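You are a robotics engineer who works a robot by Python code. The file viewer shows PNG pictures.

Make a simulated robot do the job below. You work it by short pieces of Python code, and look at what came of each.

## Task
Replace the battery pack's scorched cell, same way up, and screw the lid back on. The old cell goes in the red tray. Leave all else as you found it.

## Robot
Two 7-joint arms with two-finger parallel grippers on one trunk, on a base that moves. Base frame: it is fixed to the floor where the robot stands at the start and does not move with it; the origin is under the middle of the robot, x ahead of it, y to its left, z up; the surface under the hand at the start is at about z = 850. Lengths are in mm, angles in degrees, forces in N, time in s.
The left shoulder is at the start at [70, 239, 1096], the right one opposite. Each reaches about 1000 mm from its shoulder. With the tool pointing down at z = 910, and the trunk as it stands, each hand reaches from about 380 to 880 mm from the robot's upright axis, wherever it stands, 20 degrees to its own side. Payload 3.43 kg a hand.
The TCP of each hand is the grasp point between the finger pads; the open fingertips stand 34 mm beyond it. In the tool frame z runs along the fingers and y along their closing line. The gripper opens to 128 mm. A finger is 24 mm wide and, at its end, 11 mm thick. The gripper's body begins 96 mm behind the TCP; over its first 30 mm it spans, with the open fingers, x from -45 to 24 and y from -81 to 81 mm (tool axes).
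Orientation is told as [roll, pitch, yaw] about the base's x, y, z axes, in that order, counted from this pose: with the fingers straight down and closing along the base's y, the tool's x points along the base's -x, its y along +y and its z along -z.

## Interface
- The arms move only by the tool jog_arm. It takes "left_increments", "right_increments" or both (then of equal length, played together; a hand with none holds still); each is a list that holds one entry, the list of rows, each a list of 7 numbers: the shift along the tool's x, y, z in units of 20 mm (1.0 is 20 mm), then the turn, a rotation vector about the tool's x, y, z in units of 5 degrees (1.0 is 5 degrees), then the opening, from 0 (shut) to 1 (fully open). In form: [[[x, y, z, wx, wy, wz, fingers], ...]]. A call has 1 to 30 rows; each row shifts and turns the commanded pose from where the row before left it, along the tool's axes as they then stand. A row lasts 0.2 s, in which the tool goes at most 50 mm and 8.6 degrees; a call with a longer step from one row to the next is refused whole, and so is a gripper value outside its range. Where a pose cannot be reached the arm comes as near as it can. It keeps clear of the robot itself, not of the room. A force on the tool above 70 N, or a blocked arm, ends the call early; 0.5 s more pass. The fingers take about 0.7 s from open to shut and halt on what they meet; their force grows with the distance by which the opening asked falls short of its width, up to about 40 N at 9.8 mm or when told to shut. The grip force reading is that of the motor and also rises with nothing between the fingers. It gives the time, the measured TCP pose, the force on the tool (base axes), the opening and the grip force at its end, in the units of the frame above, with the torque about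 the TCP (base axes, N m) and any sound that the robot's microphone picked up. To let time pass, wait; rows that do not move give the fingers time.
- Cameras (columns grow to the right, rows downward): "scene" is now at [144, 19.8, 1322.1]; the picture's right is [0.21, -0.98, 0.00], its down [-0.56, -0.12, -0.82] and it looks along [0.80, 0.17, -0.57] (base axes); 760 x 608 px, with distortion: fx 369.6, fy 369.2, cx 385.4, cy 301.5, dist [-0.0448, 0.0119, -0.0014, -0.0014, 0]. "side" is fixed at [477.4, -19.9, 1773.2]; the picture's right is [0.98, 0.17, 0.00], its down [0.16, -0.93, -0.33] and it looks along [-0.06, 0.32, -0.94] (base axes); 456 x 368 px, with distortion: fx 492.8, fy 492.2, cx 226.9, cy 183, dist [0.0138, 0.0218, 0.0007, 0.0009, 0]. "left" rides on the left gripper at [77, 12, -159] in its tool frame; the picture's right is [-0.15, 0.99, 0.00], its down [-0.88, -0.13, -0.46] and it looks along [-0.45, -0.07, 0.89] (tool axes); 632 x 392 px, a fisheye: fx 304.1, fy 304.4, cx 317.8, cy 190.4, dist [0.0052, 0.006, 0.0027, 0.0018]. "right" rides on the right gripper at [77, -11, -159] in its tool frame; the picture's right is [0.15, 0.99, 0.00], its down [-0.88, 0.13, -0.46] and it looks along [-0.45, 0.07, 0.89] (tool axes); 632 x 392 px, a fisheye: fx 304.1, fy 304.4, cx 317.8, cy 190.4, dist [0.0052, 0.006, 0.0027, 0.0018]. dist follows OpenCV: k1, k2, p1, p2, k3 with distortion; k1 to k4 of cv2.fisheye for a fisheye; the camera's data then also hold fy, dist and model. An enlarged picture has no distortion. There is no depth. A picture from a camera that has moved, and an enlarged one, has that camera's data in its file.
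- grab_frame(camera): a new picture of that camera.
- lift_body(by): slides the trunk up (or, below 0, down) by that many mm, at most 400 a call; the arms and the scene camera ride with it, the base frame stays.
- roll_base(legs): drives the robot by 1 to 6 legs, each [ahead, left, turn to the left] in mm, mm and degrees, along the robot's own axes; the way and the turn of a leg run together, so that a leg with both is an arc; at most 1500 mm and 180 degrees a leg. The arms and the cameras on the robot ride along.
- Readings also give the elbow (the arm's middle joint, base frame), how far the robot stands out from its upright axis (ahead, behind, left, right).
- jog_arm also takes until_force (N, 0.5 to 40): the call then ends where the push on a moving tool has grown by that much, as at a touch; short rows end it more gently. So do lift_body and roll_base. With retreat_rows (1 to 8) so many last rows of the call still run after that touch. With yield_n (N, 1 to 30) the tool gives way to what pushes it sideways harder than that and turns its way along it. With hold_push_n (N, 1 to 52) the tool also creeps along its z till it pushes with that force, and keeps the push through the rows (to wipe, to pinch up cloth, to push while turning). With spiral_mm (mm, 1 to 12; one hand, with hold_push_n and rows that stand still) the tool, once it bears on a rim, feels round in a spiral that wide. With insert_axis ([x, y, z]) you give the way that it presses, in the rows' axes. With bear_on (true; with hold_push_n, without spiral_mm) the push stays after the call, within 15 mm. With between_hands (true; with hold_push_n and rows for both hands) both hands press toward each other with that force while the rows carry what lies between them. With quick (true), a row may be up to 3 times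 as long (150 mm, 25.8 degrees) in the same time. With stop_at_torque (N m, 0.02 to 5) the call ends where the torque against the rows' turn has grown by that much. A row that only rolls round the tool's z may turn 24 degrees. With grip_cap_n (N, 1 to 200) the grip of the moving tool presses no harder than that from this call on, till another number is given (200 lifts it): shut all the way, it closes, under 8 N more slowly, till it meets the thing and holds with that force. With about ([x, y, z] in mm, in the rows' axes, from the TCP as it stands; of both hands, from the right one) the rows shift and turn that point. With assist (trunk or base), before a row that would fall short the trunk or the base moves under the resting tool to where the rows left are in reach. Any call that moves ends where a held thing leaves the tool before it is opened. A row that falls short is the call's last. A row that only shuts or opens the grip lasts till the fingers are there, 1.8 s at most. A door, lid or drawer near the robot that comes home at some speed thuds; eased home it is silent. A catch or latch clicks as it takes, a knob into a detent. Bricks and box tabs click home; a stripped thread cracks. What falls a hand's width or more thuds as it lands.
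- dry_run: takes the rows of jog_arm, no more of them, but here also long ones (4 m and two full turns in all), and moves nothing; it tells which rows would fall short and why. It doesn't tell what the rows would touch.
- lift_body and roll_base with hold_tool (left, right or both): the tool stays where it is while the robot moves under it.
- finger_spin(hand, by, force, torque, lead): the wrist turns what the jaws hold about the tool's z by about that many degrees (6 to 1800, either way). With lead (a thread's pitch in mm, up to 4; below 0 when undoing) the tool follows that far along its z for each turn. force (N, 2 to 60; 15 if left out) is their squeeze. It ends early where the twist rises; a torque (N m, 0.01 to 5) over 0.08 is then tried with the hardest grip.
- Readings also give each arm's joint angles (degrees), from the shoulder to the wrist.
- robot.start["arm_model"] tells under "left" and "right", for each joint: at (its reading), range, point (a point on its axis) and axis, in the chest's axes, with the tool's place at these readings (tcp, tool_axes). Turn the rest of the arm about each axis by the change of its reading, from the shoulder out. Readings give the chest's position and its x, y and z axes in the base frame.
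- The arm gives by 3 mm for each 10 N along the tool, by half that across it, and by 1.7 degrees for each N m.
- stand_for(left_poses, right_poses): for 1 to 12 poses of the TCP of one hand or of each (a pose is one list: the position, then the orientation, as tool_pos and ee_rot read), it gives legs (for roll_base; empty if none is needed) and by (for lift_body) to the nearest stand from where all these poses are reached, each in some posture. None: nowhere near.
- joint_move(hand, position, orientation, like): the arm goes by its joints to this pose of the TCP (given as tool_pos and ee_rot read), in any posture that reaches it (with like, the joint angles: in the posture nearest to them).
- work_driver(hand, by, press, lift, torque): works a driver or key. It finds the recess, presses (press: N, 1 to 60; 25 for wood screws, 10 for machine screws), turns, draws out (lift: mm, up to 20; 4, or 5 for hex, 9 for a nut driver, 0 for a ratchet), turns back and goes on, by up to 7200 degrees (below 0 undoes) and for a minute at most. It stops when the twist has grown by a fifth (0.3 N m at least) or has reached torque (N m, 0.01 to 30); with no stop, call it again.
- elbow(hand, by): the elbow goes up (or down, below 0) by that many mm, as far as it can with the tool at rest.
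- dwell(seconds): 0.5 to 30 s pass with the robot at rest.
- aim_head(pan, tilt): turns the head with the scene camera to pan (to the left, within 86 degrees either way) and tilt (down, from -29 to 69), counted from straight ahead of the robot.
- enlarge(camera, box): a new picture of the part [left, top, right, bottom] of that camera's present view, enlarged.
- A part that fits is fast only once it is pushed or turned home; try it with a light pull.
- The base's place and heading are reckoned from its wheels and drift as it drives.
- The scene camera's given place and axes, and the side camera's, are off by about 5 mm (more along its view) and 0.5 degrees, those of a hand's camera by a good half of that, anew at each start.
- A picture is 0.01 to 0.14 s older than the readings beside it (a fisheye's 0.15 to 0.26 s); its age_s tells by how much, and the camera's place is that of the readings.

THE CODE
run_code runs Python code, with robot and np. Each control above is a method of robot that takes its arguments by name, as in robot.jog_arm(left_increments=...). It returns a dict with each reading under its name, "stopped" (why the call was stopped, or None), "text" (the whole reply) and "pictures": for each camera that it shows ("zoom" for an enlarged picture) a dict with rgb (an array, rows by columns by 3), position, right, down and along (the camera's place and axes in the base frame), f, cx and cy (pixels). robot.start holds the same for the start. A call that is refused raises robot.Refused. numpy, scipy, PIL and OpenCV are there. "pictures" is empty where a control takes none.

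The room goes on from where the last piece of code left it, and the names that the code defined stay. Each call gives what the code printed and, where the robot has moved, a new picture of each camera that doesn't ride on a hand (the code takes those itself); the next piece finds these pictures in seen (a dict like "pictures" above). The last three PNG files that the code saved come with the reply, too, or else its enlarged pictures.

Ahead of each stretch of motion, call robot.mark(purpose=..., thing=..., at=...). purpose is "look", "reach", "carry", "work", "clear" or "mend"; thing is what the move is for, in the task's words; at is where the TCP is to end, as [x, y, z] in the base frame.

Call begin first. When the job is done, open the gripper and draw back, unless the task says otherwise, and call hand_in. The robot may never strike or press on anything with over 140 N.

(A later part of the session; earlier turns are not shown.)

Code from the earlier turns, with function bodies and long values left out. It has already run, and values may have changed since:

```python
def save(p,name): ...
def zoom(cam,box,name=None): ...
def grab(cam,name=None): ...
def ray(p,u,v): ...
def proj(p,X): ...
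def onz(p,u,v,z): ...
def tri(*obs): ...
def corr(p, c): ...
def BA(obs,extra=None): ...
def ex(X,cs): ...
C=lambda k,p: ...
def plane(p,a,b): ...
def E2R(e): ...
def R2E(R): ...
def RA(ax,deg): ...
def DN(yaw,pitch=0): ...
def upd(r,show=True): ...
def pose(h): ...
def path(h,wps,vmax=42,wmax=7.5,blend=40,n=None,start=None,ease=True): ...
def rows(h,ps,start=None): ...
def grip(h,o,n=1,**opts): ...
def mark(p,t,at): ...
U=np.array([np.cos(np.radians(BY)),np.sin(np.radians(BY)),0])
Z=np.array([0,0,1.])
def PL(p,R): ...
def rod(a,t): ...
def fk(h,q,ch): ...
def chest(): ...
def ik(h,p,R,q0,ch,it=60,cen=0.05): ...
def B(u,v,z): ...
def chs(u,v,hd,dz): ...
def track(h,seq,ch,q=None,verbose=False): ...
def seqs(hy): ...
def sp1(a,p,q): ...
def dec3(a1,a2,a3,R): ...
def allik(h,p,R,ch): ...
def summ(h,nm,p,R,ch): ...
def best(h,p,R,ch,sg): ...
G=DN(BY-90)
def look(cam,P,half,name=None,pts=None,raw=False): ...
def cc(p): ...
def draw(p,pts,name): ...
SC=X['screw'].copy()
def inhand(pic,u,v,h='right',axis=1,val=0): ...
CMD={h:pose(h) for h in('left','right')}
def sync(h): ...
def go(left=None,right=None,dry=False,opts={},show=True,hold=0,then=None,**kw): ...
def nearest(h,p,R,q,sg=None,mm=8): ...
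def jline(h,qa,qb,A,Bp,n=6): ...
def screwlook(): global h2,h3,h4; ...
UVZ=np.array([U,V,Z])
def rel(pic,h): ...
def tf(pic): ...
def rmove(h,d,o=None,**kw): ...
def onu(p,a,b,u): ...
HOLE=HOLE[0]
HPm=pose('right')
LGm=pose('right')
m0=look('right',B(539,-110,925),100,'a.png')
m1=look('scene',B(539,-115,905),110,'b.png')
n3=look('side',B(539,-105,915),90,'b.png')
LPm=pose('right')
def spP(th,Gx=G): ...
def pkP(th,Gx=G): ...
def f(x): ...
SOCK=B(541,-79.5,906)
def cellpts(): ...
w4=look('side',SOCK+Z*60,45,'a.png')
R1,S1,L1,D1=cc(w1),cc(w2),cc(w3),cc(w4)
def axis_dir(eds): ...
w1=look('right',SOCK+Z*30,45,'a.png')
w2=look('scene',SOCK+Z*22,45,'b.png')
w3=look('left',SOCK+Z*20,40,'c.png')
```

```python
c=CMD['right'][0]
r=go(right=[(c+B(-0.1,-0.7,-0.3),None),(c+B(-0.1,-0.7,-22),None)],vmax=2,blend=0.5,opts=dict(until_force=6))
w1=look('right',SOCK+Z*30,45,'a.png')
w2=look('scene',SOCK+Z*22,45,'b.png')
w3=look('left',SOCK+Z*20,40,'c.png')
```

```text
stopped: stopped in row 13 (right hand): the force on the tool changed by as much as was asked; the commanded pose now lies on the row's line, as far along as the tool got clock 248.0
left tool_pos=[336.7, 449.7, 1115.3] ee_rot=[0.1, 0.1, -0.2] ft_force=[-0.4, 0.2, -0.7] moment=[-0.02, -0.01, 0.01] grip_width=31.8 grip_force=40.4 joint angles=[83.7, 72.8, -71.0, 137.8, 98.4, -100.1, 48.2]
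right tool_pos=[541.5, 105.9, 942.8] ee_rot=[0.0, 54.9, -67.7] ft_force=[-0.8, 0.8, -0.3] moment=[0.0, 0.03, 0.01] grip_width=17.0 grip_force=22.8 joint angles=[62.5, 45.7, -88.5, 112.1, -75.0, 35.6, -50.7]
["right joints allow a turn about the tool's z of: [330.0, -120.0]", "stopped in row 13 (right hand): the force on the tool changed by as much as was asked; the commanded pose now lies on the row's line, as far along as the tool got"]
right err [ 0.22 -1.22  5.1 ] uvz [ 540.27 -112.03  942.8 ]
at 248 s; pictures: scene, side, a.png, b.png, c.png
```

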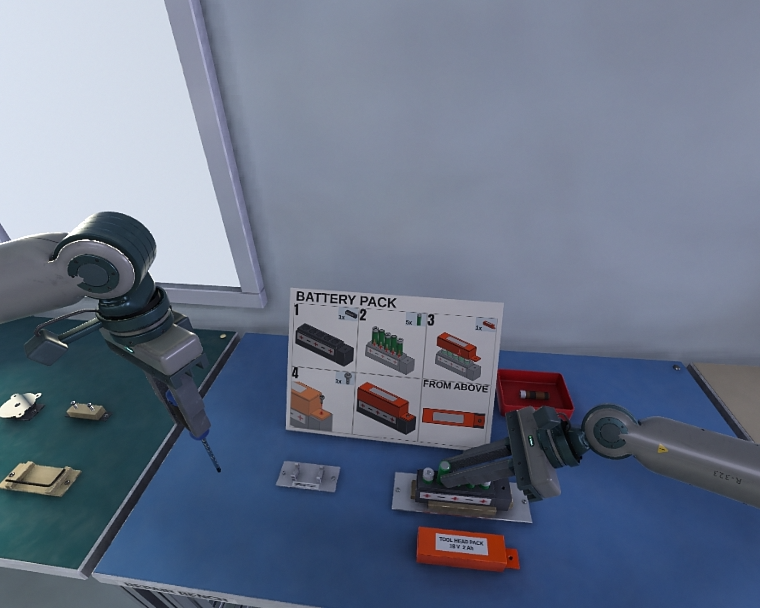

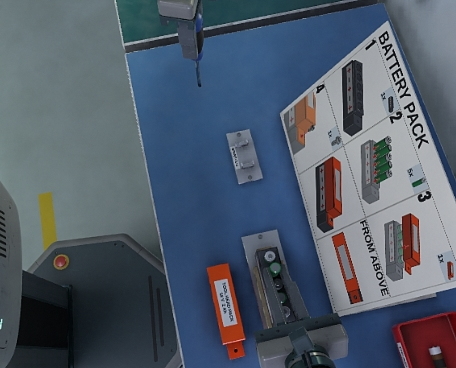

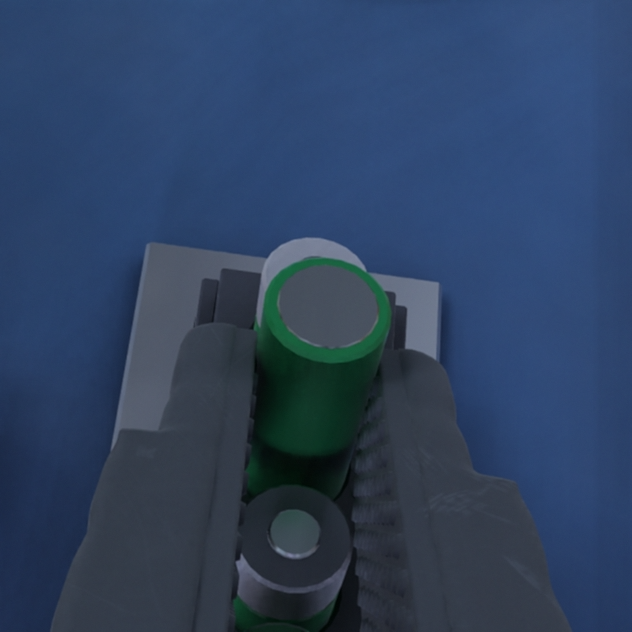

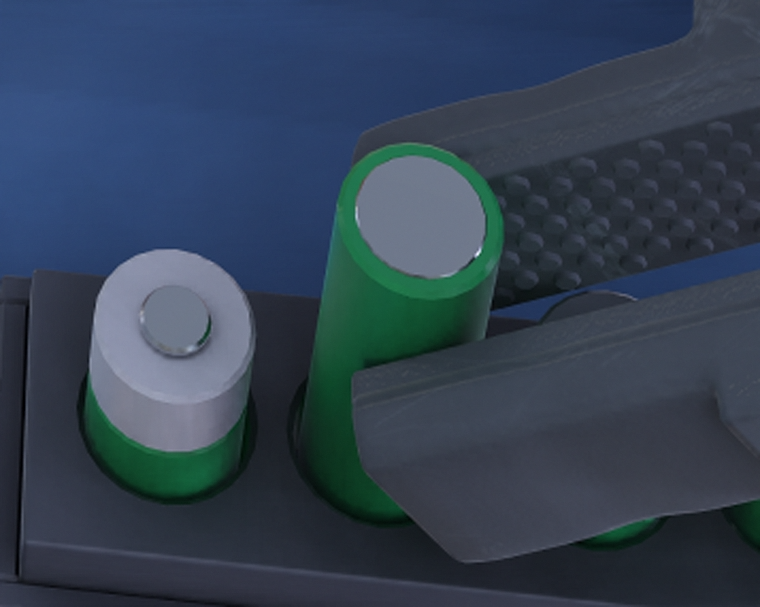

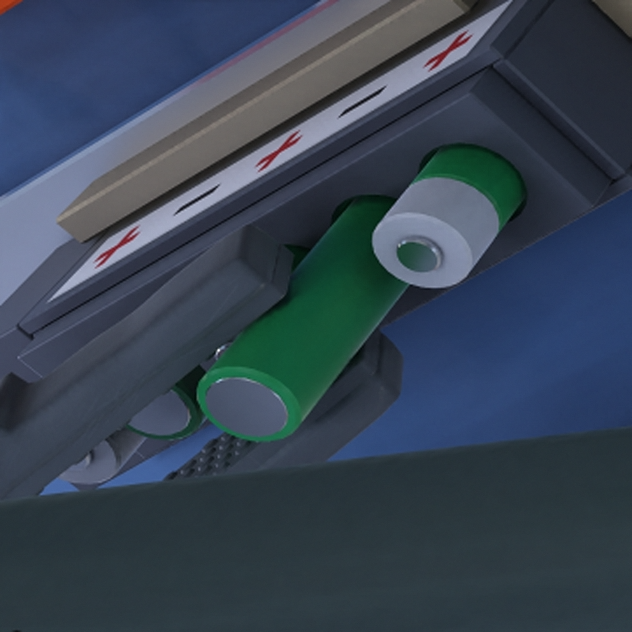

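```python
mark('clear','spare cell',pose('right')[0])
grip('right',0.22)
w1=look('right',SOCK+Z*22,45,'a.png')
w2=look('scene',SOCK+Z*22,45,'b.png')
w3=look('left',SOCK+Z*20,40,'c.png')
```

```text
stopped: None clock 248.6
left tool_pos=[336.6, 449.4, 1115.6] ee_rot=[0.1, 0.1, -0.2] ft_force=[-0.2, -0.5, -0.7] moment=[0.03, 0.0, -0.02] grip_width=31.8 grip_force=39.4 joint angles=[83.7, 72.9, -70.9, 137.9, 98.4, -100.1, 48.2]
right tool_pos=[542.5, 104.6, 942.6] ee_rot=[0.0, 54.9, -67.7] ft_force=[0.3, -0.9, 0.1] moment=[0.01, 0.01, 0.02] grip_width=28.0 grip_force=0.2 joint angles=[62.5, 45.7, -88.4, 112.0, -74.9, 35.7, -50.8]
["right joints allow a turn about the tool's z of: [330.0, -120.0]"]
at 249 s; pictures: scene, side, a.png, b.png, c.png
```

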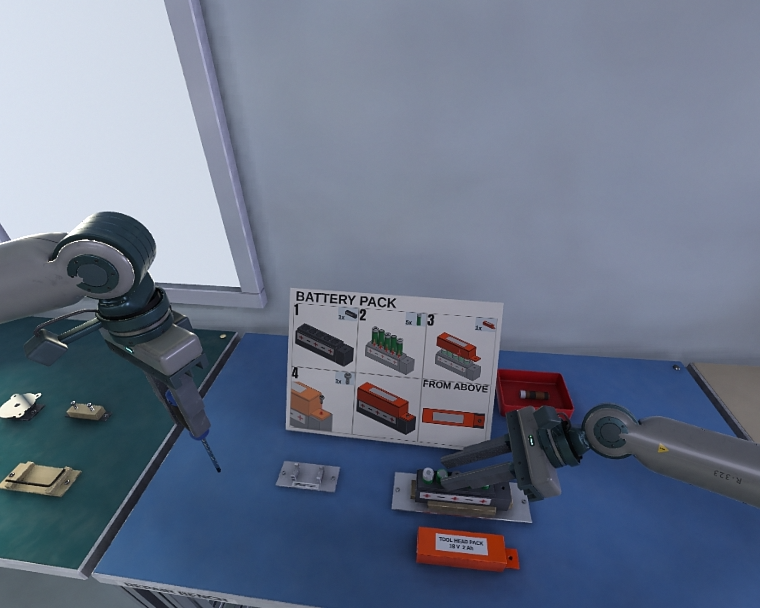

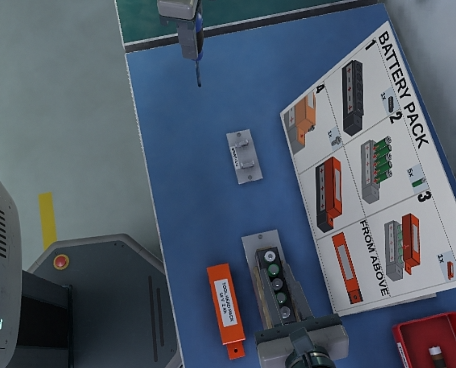

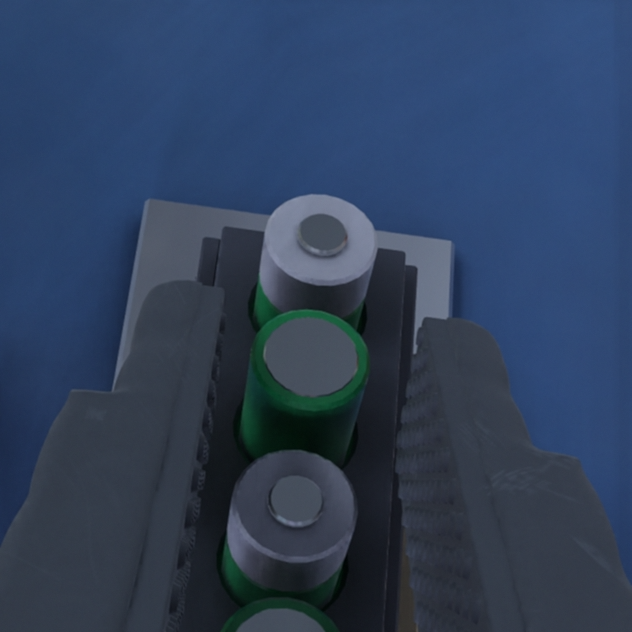

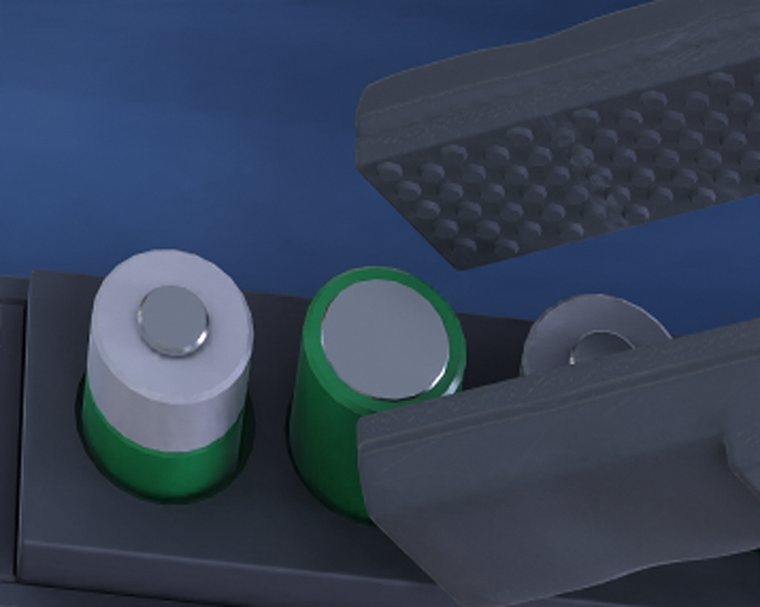

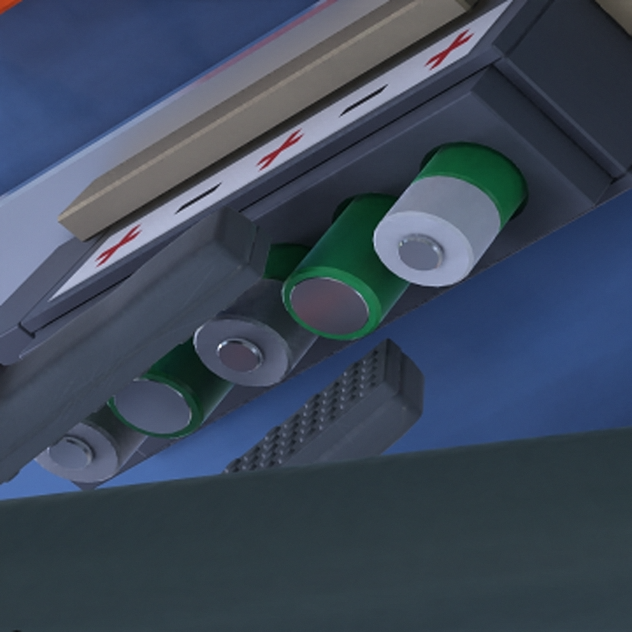

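```python
sync('right'); c=CMD['right'][0]
LP2=B(447.5,-113,894.5)
W=[(c+B(0,0,38),RA(U,45)@G,0.26),(B(478,-113,982),RA(U,15)@G,0.42),(LP2+Z*42,LPm[1],0.45)]
r=go(right=W,dry=True,vmax=34,blend=25)
for p_,R_,o_ in path('right',W,start=CMD['right'],vmax=34,blend=25): print(np.round(UVZ@(p_+R_@[-12,o_*64+11,34])),end=' ')
assert 'every row' in r['text']
mark('reach','lid',LP2)
go(right=W,vmax=34,blend=25)
x1=look('right',B(447,-113,885),100,'a.png')
x2=look('right',B(539,-105,915),75,'b.png')
x3=look('side',B(539,-115,905),105,'c.png')
```

```text
9 rows: every row is in reach
[567. -94. 924.] [566. -98. 944.] [ 556. -102.  947.] [ 543. -106.  946.] [ 531. -110.  946.] [ 519. -115.  944.] [ 506. -119.  930.] [ 492. -123.  909.] [ 487. -125.  902.] stopped: None clock 251.0
left tool_pos=[336.4, 449.4, 1115.6] ee_rot=[0.1, 0.1, -0.2] ft_force=[0.4, 0.2, -0.2] moment=[-0.03, 0.02, 0.03] grip_width=31.8 grip_force=39.7 joint angles=[83.8, 72.8, -70.9, 137.9, 98.5, -100.2, 48.4]
right tool_pos=[454.8, 67.5, 936.9] ee_rot=[0.2, 0.7, -66.7] ft_force=[-0.1, 0.4, -0.3] moment=[0.0, 0.01, 0.03] grip_width=56.8 grip_force=0.0 joint angles=[85.9, 21.3, -108.2, 129.2, -106.1, 76.8, 14.0]
["right joints allow a turn about the tool's z of: [170.0, -190.0]"]
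right err [-1.55 -1.58  0.4 ] uvz [ 445.46 -113.86  936.9 ]
at 251 s; pictures: scene, side, a.png, b.png, c.png
```

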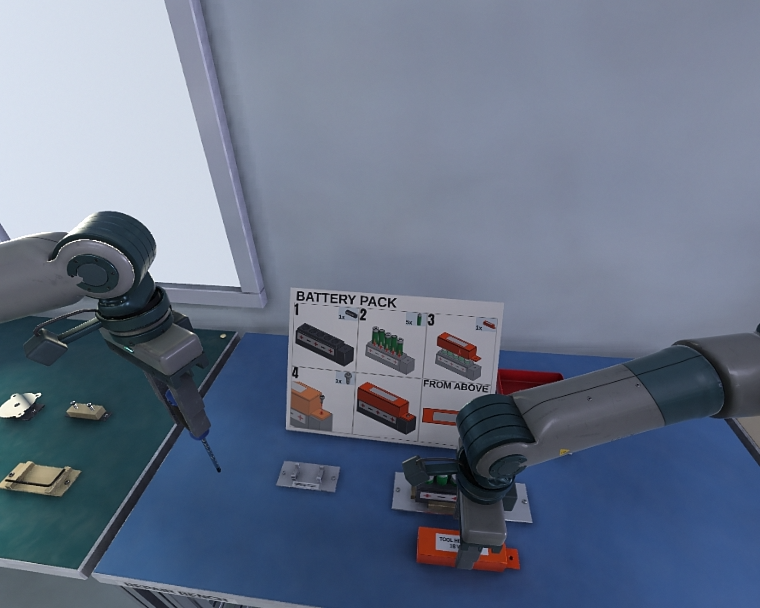

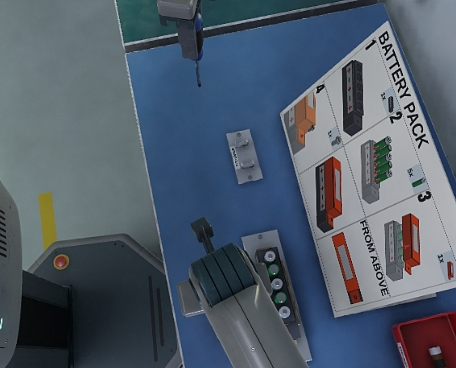

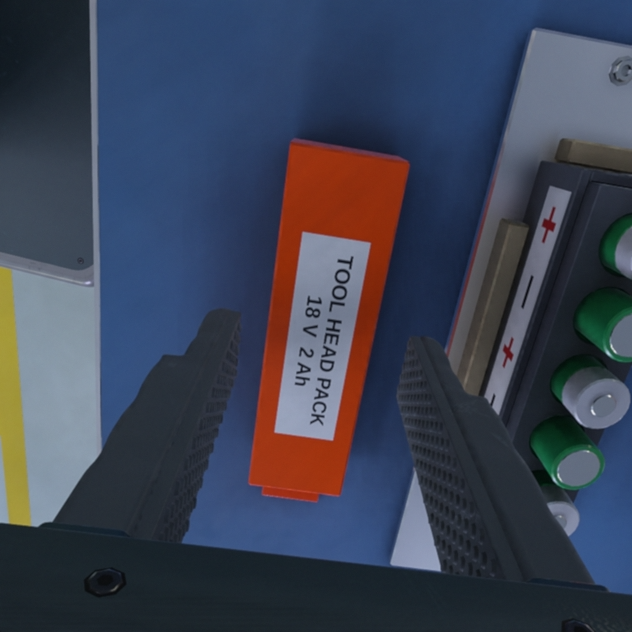

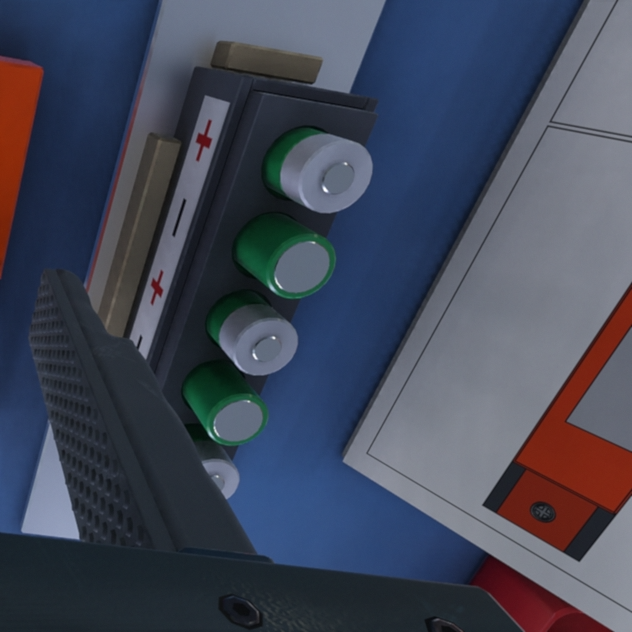

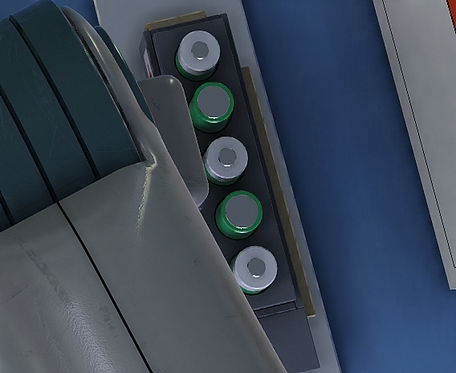

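```python
for pic,a,b in((n3,(199,56),(263,307)),(x3,(199.5,50),(256,265))): print(UVZ@onz(cc(pic),*a,928),UVZ@onz(cc(pic),*b,928))
def lab(pic,q,z):
    T=tf(pic); cn=np.array([onz(T,*k,z) for k in q]); dv=cn[0]+cn[1]-cn[2]-cn[3]; return cn.mean(0),np.degrees(np.arctan2(dv[1],dv[0])),np.linalg.norm(dv)/2
ref=lab(m0,((307,209),(379,220),(339,414),(281,406)),8.5); now=lab(x1,((302,232),(371,242),(333,440),(275,433)),51); print(ref,now)
pr,Rr_=pose('right'); tg=pr+Rr_@now[0]; Rt=DN(R2E(Rr_)[2]-now[1]); tg=tg-Rt@ref[0]; print(UVZ@tg,R2E(Rt))
c,Rc=CMD['right']
go(right=[(c+(tg-pr),Rt@Rr_.T@Rc,0.41)],vmax=16,then=0.0,opts=dict(grip_cap_n=20))
y1=look('right',B(447,-113,885),100,'a.png')
```

```text
[539.14 -55.96 928.  ] [ 538.82 -152.    928.  ]
[539.08 -56.64 928.  ] [ 539.46 -152.02  928.  ]
(array([-0.01,  0.12,  8.5 ]), np.float64(0.3581724307134442), np.float64(81.46198768796859)) (array([-2.56, -0.66, 51.  ]), np.float64(0.48118607651740153), np.float64(80.83948004630389))
[ 444.88 -115.79  894.37] [  0.     0.   -67.18]
stopped: None clock 253.2
left tool_pos=[336.4, 449.9, 1115.4] ee_rot=[0.1, 0.1, -0.2] ft_force=[-0.2, -0.5, -0.7] moment=[0.01, -0.01, 0.08] grip_width=31.8 grip_force=40.3 joint angles=[83.8, 72.8, -70.9, 137.9, 98.5, -100.2, 48.3]
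right tool_pos=[456.4, 68.2, 892.6] ee_rot=[-0.5, -0.3, -67.2] ft_force=[0.3, -0.4, -0.1] moment=[-0.02, -0.02, 0.0] grip_width=39.5 grip_force=18.7 joint angles=[81.6, 20.8, -110.9, 125.9, -110.5, 75.9, 13.3]
["right joints allow a turn about the tool's z of: [180.0, -200.0]"]
right err [-0.16  1.12 -1.37] uvz [ 447.21 -113.83  892.6 ]
at 253 s; pictures: scene, side, a.png
```

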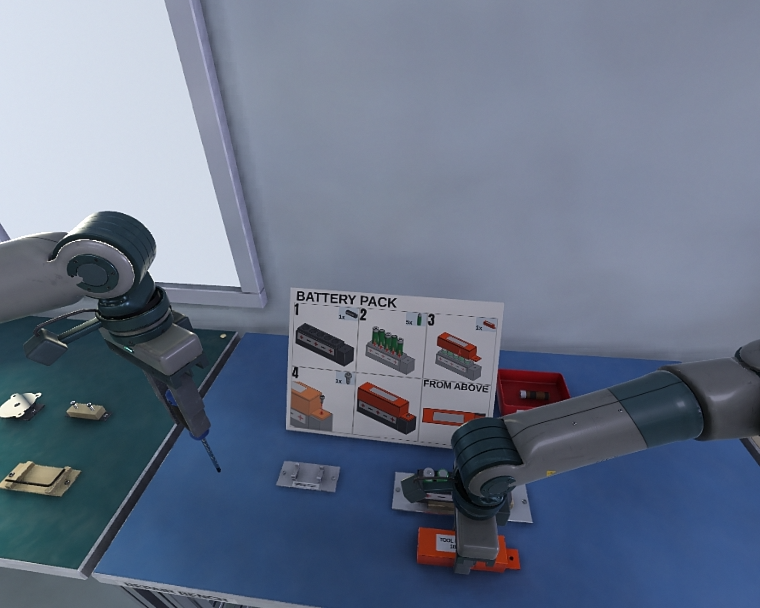

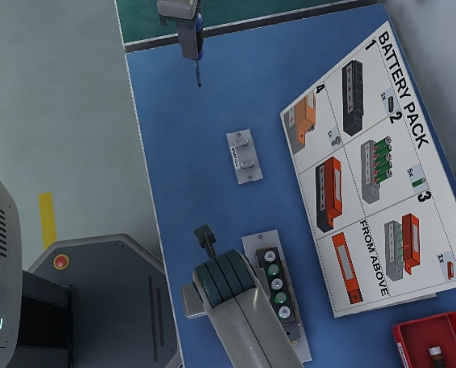

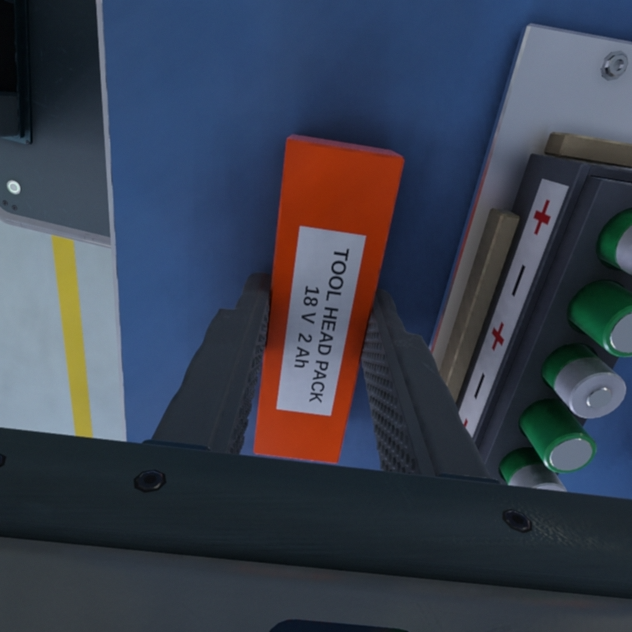

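```python
now=lab(y1,((299,226),(366,236),(331,416),(276,409)),7); print(now)
pr,Rr_=pose('right'); c,Rc=CMD['right']
SEAT=LGm[0].copy(); SEAT[2]=pr[2]+45.3; SEAT+=B(0.5,-0.5-now[0][0],0); d=SEAT-pr; print(UVZ@SEAT)
mark('carry','lid',SEAT)
go(right=[(c+Z*96+U*25,None),(c+d+Z*51,None),(c+d+Z*19,None)],vmax=28,blend=13)
y1=look('right',B(539,-110,925),100,'a.png')
y2=look('scene',B(539,-115,905),110,'b.png')
y3=look('left',B(539,-100,905),70,'c.png')
```

```text
(array([ 0.09, -0.28,  7.  ]), np.float64(-0.05905783768351895), np.float64(80.50149943553862))
[ 540.3  -106.23  937.9 ]
stopped: None clock 255.4
left tool_pos=[336.4, 449.9, 1115.4] ee_rot=[0.1, 0.1, -0.2] ft_force=[-0.5, -0.4, -0.3] moment=[-0.01, 0.01, 0.01] grip_width=31.8 grip_force=39.9 joint angles=[84.2, 72.7, -70.6, 137.9, 99.1, -100.5, 48.4]
right tool_pos=[537.7, 113.5, 956.7] ee_rot=[-0.3, -0.2, -67.2] ft_force=[0.1, 0.0, -0.5] moment=[-0.04, -0.02, -0.02] grip_width=39.5 grip_force=19.3 joint angles=[88.8, 20.0, -104.5, 113.9, -97.1, 77.0, -1.0]
["right joints allow a turn about the tool's z of: [180.0, -170.0]"]
right err [-1.75  3.37 -1.57] uvz [ 539.71 -103.55  956.7 ]
at 255 s; pictures: scene, side, a.png, b.png, c.png
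```

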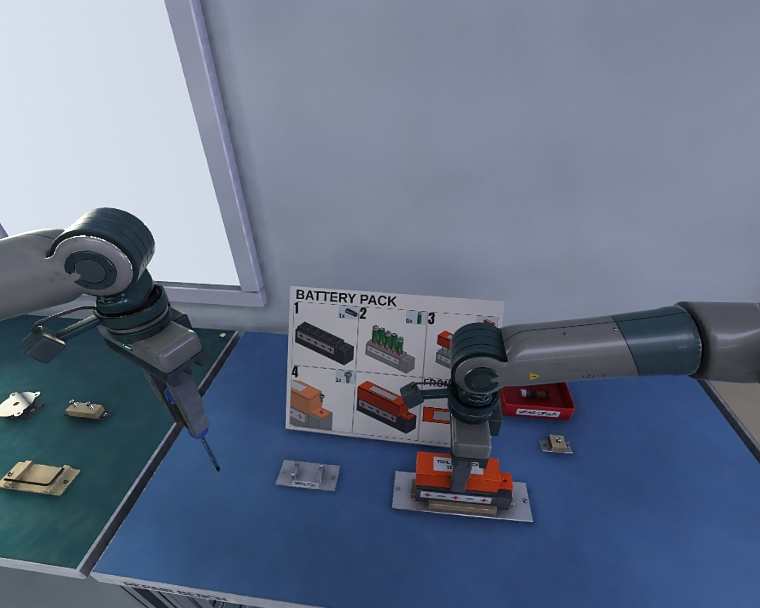

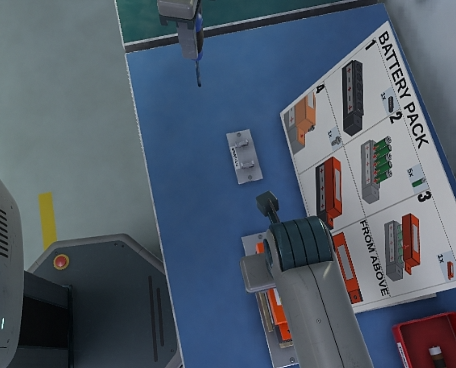

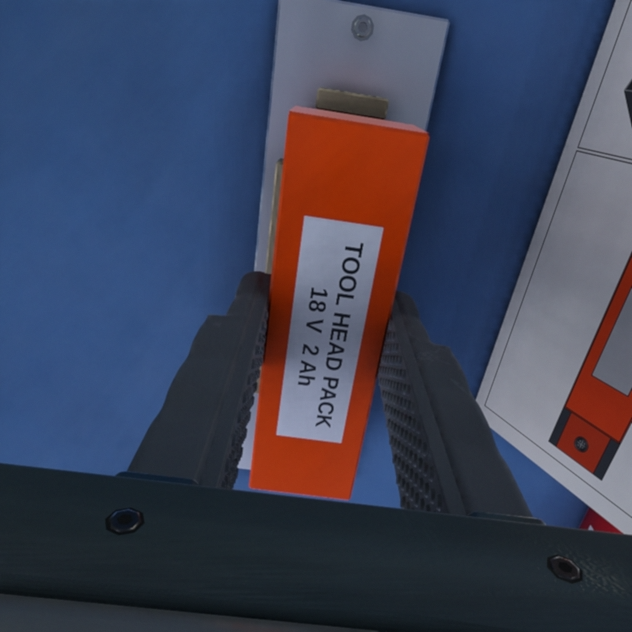

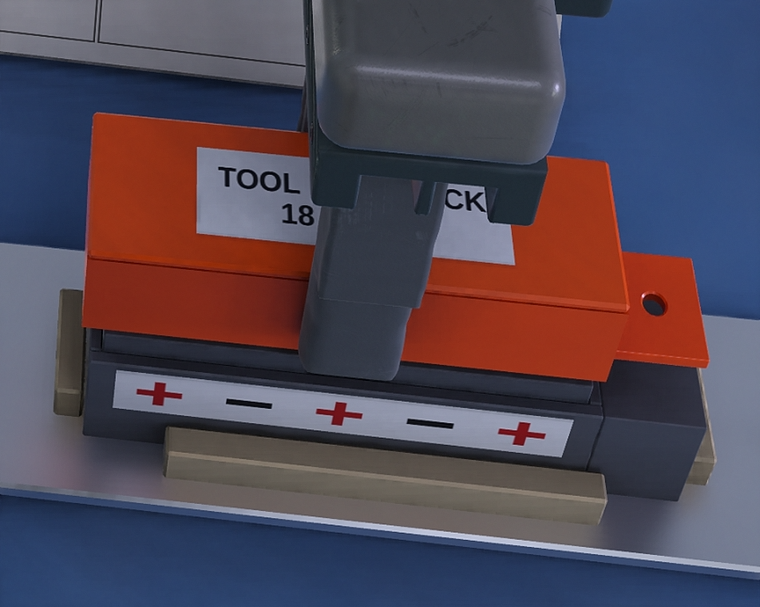

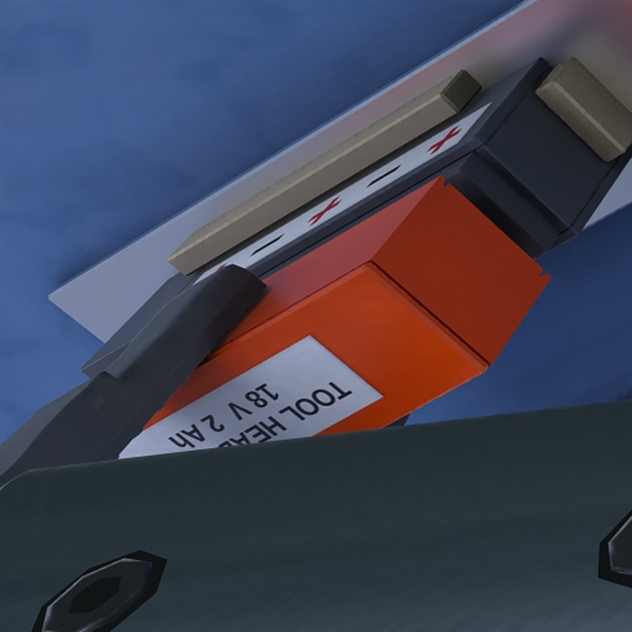

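```python
def pts(pic,q,z): return np.array([UVZ@onz(cc(pic),*k,z) for k in q])[:,:2]
def lidoff(pic,lb,bc_,pl_,hh):
    a=pts(pic,lb,928+hh)-pts(m1,((193,272),(508,305)),928); b=pts(pic,bc_,891+hh)-pts(m1,((78,361),(599,421)),891); c=pts(pic,pl_,879)-pts(m1,((149,395),(514,438)),879)
    print('label',(a-c).tolist(),'bottom',(b-c).tolist())
lidoff(y2,((197,234),(515,265)),((82,326),(606,382)),((159,394),(521,434)),19)
print(pts(y3,((443,177),(552,277)),894+19)-pts(y3,((482,145),(578,234)),894))
a=tri((cc(y2),82,326),(cc(y3),443,177));b=tri((cc(y2),90,360),(cc(y3),482,145));print(UVZ@(a[0]-b[0]))
```

```text
label [[-0.9023201279883324, 2.7082505181165715], [-0.9807629037795778, 2.8210144504941184]] bottom [[-0.8210037574298212, 2.5363692395226067], [-0.900836949020345, 3.143691065215478]]
[[-3.09  1.88]
 [ 0.19  1.6 ]]
[-2.83  3.17 20.68]
at 255 s; pictures: none, as the robot has not moved
```

```python
rmove('right',B(0.9,-2.2,-5),vmax=5)
y2=look('scene',B(539,-115,905),110,'b.png')
y3=look('left',B(539,-100,905),70,'c.png')
```

```text
stopped: None clock 256.3
left tool_pos=[336.4, 449.9, 1115.4] ee_rot=[0.1, 0.1, -0.2] ft_force=[1.1, 0.0, 0.0] moment=[0.0, 0.02, 0.01] grip_width=31.8 grip_force=39.8 joint angles=[84.2, 72.7, -70.6, 137.9, 99.1, -100.5, 48.4]
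right tool_pos=[538.7, 112.3, 952.7] ee_rot=[-0.4, -0.1, -67.2] ft_force=[-0.6, 0.8, 0.2] moment=[0.01, -0.01, 0.0] grip_width=39.5 grip_force=18.7 joint angles=[88.5, 20.3, -104.8, 113.8, -97.5, 76.8, -1.2]
["right joints allow a turn about the tool's z of: [180.0, -170.0]"]
right err [-2.43  3.85 -0.57] uvz [ 540.16 -105.04  952.7 ]
at 256 s; pictures: scene, side, b.png, c.png
```

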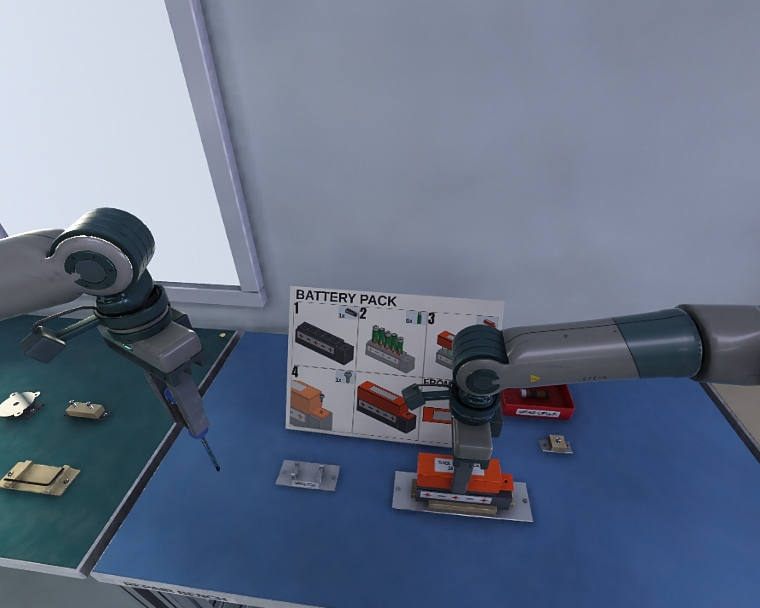

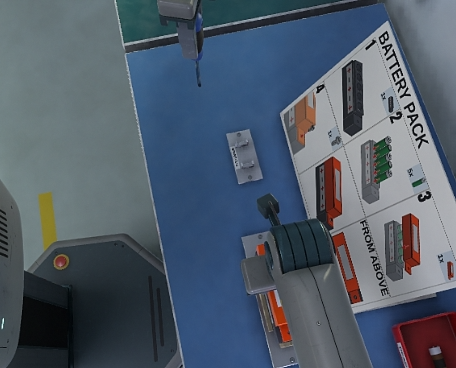

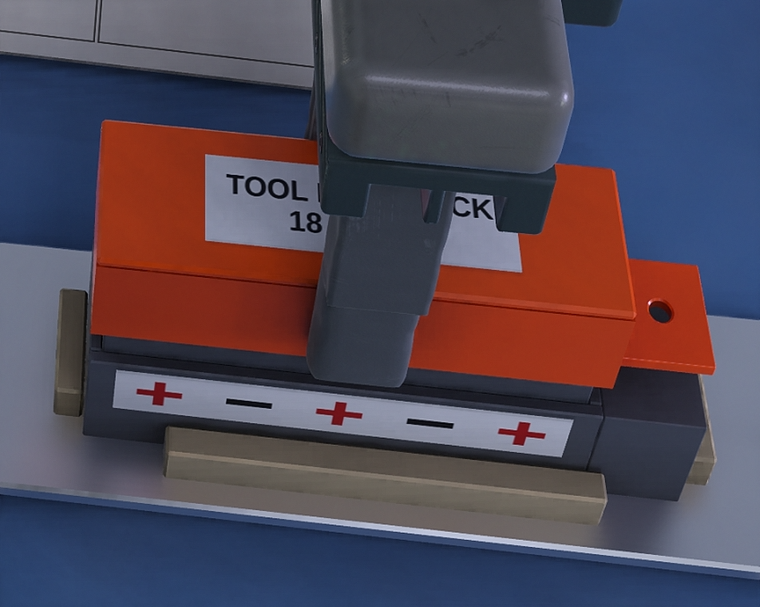

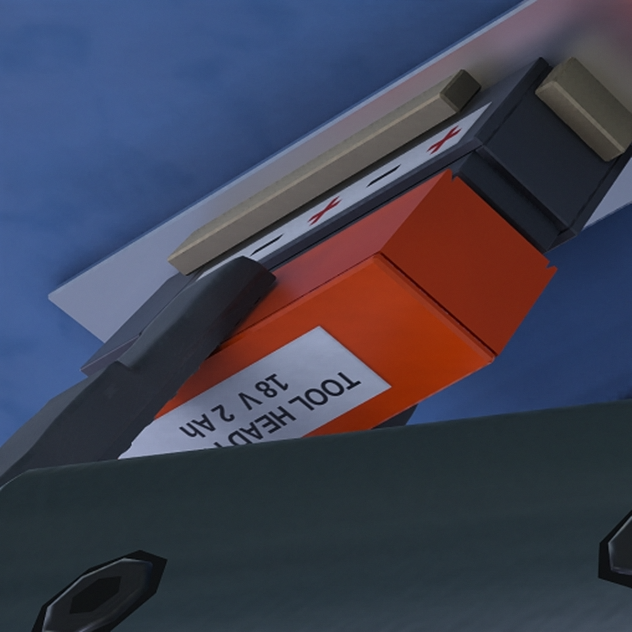

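```python
lidoff(y2,((205,241),(522,272)),((91,333),(614,388)),((159,394),(521,434)),14.5)
r=rmove('right',B(0.2,0,-19),vmax=2.5,opts=dict(until_force=9))
y2=look('scene',B(539,-115,905),110,'b.png')
y3=look('left',B(539,-100,905),70,'c.png')
y4=look('scene',SC,40,'a.png')
```

```text
label [[0.031234198884249054, 0.319086628202605], [-0.05359763429976283, 0.2846310830431662]] bottom [[-0.050415347601415306, -0.031582235010795046], [0.1401413401846412, 0.178725426088306]]
stopped: stopped in row 9 (right hand): the force on the tool changed by as much as was asked; the commanded pose now lies on the row's line, as far along as the tool got clock 258.7
left tool_pos=[336.8, 450.1, 1115.1] ee_rot=[0.0, 0.1, -0.2] ft_force=[-0.1, 0.7, -0.7] moment=[0.0, 0.01, 0.0] grip_width=31.8 grip_force=40.1 joint angles=[84.2, 72.7, -70.6, 137.8, 99.1, -100.6, 48.4]
right tool_pos=[539.4, 110.2, 939.2] ee_rot=[-0.4, -0.1, -67.2] ft_force=[-0.4, -0.2, 0.1] moment=[-0.01, 0.0, 0.01] grip_width=39.5 grip_force=18.9 joint angles=[87.2, 20.4, -105.4, 113.4, -99.0, 76.2, -1.3]
["right joints allow a turn about the tool's z of: [180.0, -170.0]", "stopped in row 9 (right hand): the force on the tool changed by as much as was asked; the commanded pose now lies on the row's line, as far along as the tool got"]
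right err [-1.91  1.67  4.93] uvz [ 539.99 -107.25  939.2 ]
at 259 s; pictures: scene, side, b.png, c.png, a.png
```

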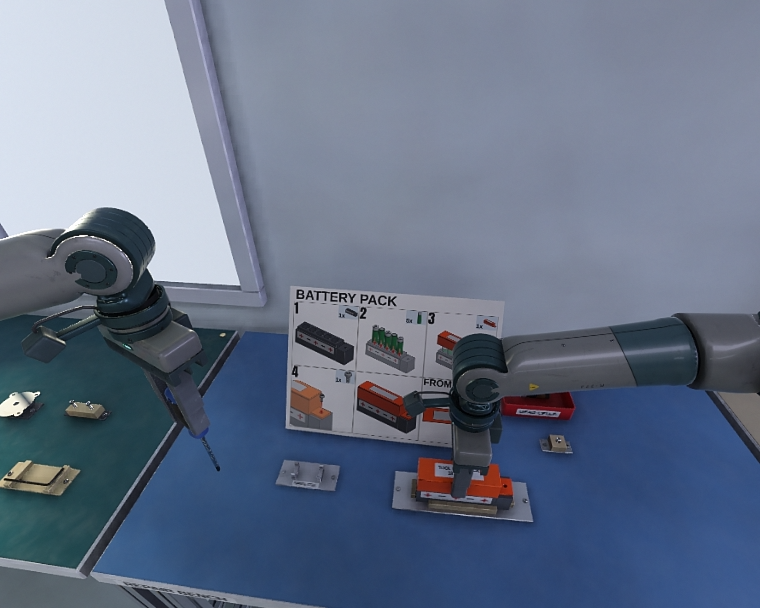

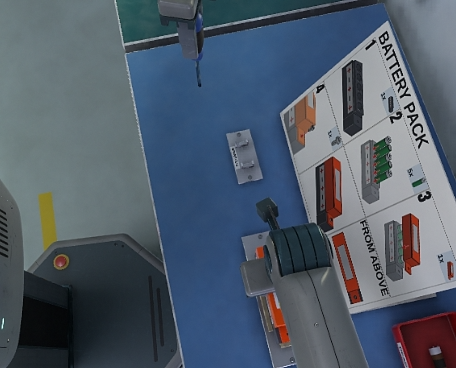

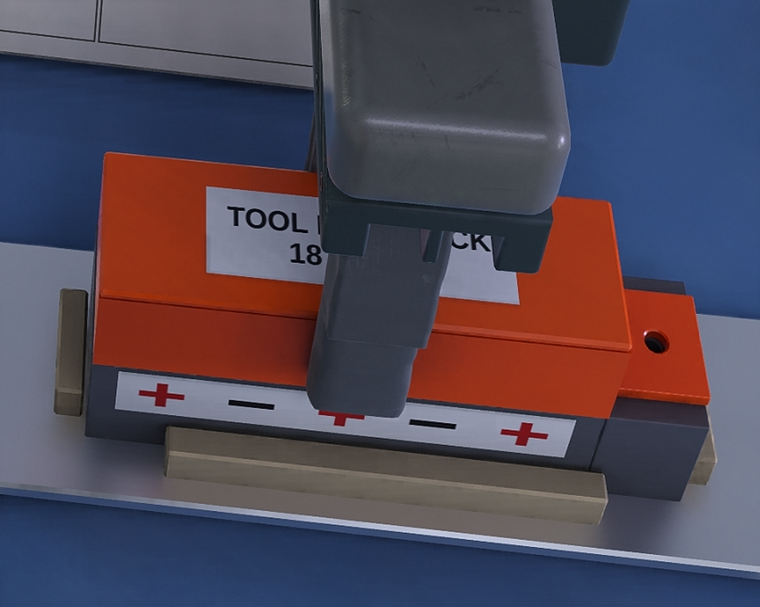

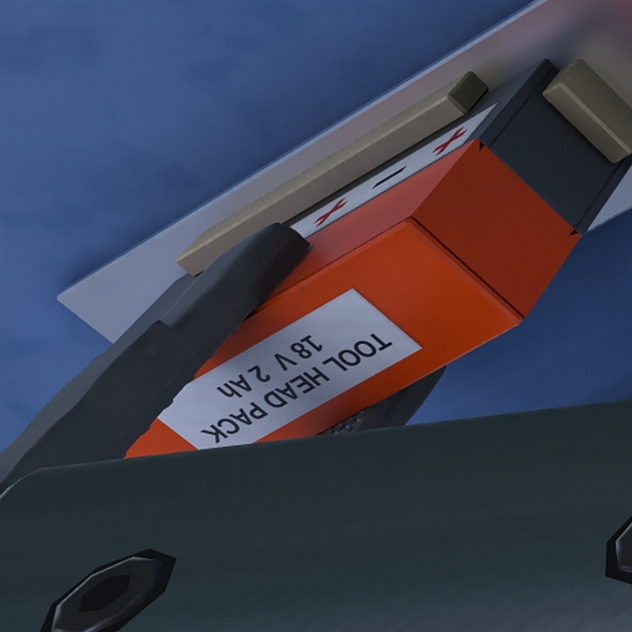

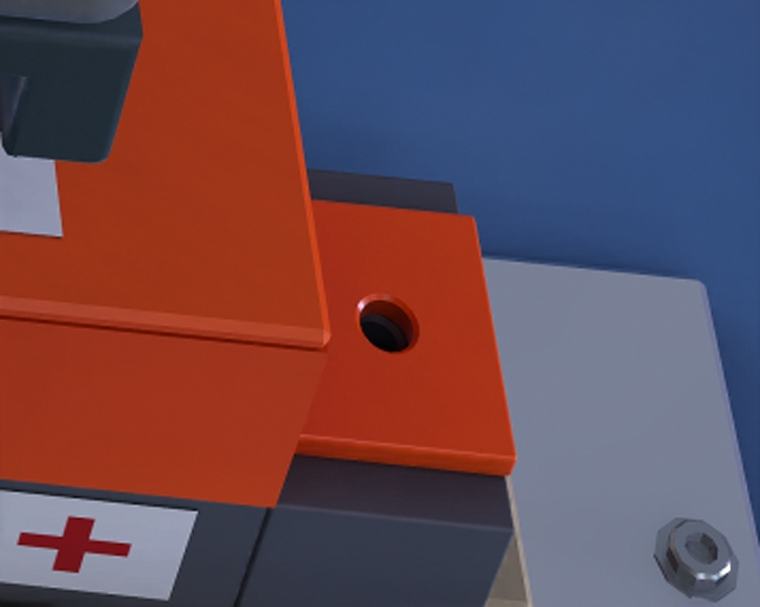

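```python
rmove('right',B(0,0.5,0),n=2,then=0.41)
y4=look('scene',SC,40,'c.png')
HP2=HPm[0]+B(0,0,0.8)
mark('reach','screw',HP2)
c=CMD['right'][0]
go(right=[(c+Z*45,G,0.41),(B(590,-195,982),G,0.3),(HP2+Z*35,G,0.17),(HP2+Z*16,G,0.16)],vmax=34,blend=22)
k1=look('right',HOLE+[0,0,6],28,'a.png')
k2=look('scene',HOLE+[0,0,8],40,'b.png')
y4=look('scene',SC,40,'c.png')
```

```text
stopped: None clock 259.8
left tool_pos=[336.4, 449.9, 1115.4] ee_rot=[0.1, 0.1, -0.2] ft_force=[-0.1, 0.4, -0.7] moment=[0.01, -0.01, -0.02] grip_width=31.8 grip_force=39.7 joint angles=[84.2, 72.7, -70.6, 137.8, 99.1, -100.5, 48.4]
right tool_pos=[539.4, 110.4, 939.4] ee_rot=[-0.4, -0.1, -67.2] ft_force=[-0.2, -0.4, 0.7] moment=[0.0, -0.02, 0.02] grip_width=52.5 grip_force=0.0 joint angles=[87.1, 20.3, -105.4, 113.3, -98.9, 76.2, -1.4]
["right joints allow a turn about the tool's z of: [180.0, -170.0]"]
right err [ 0.19 -0.26  0.2 ] uvz [ 540.07 -107.06  939.4 ]
stopped: None clock 262.6
left tool_pos=[336.4, 449.5, 1115.6] ee_rot=[0.1, 0.1, -0.2] ft_force=[-0.2, 0.3, -0.5] moment=[0.0, -0.03, 0.01] grip_width=31.8 grip_force=39.8 joint angles=[84.1, 72.9, -70.7, 137.9, 98.9, -100.4, 48.3]
right tool_pos=[733.7, -40.3, 919.5] ee_rot=[0.1, -0.3, -67.1] ft_force=[-0.4, 0.1, -1.3] moment=[-0.01, -0.01, -0.02] grip_width=21.3 grip_force=0.0 joint angles=[86.0, 38.2, -104.9, 93.6, -94.8, 72.9, -39.2]
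["right joints allow a turn about the tool's z of: [210.0, -130.0]"]
right err [ 0.5 -2.7 -1.1] uvz [ 660.87 -321.24  919.5 ]
at 263 s; pictures: scene, side, a.png, b.png, c.png
```

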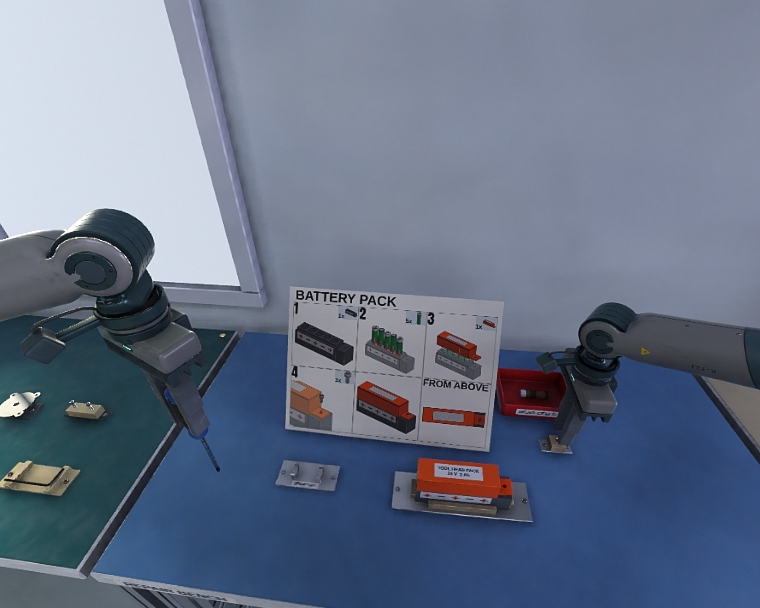

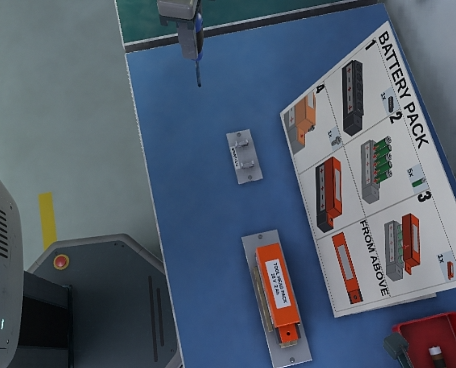

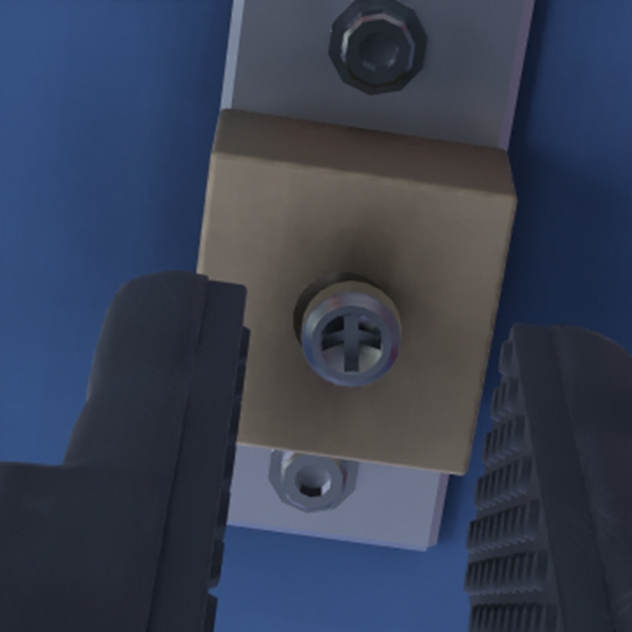

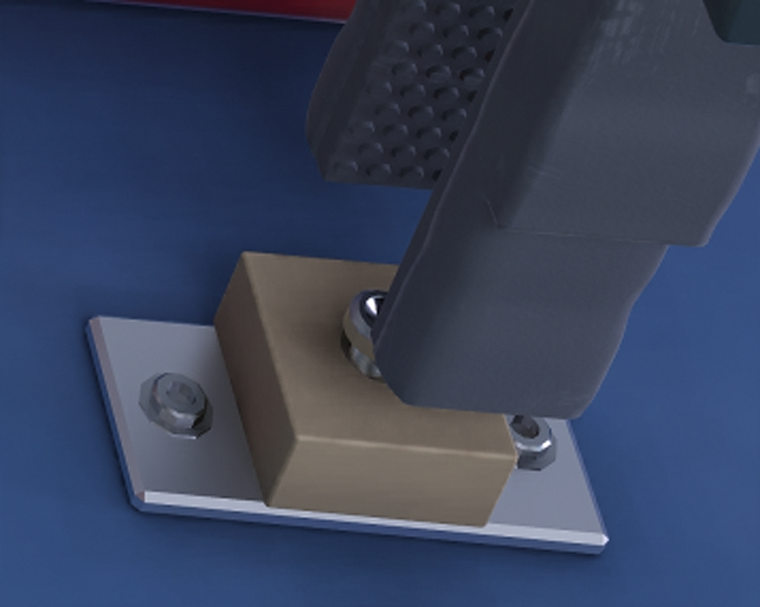

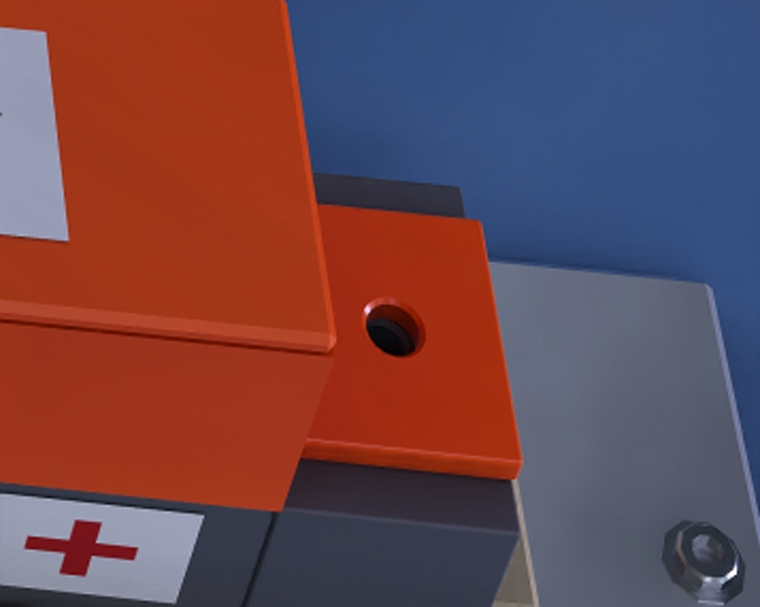

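```python
T=tf(k1); e=onz(T,351,343,42.7); print(e)
rmove('right',B(e[1]-0.2,(e[0]-4)*0.5,-14.3),0.14,vmax=7)
k1=look('right',HOLE+[0,0,6],28,'a.png')
k2=look('scene',HOLE+[0,0,8],40,'b.png')
```

```text
[ 4.86 -1.74 42.7 ]
stopped: None clock 263.7
left tool_pos=[336.5, 449.5, 1115.5] ee_rot=[0.1, 0.1, -0.2] ft_force=[-0.1, 0.0, 0.1] moment=[0.0, 0.05, -0.01] grip_width=31.8 grip_force=39.6 joint angles=[84.1, 72.8, -70.7, 137.9, 98.9, -100.4, 48.3]
right tool_pos=[731.3, -38.0, 907.2] ee_rot=[0.1, -0.3, -67.1] ft_force=[-0.2, 0.0, 0.1] moment=[-0.03, -0.01, 0.0] grip_width=18.4 grip_force=0.1 joint angles=[85.0, 38.0, -105.2, 93.3, -95.7, 72.1, -39.0]
["right joints allow a turn about the tool's z of: [210.0, -130.0]"]
right err [ 0.05 -0.05  0.9 ] uvz [ 659.54 -318.19  907.2 ]
at 264 s; pictures: scene, side, a.png, b.png
```

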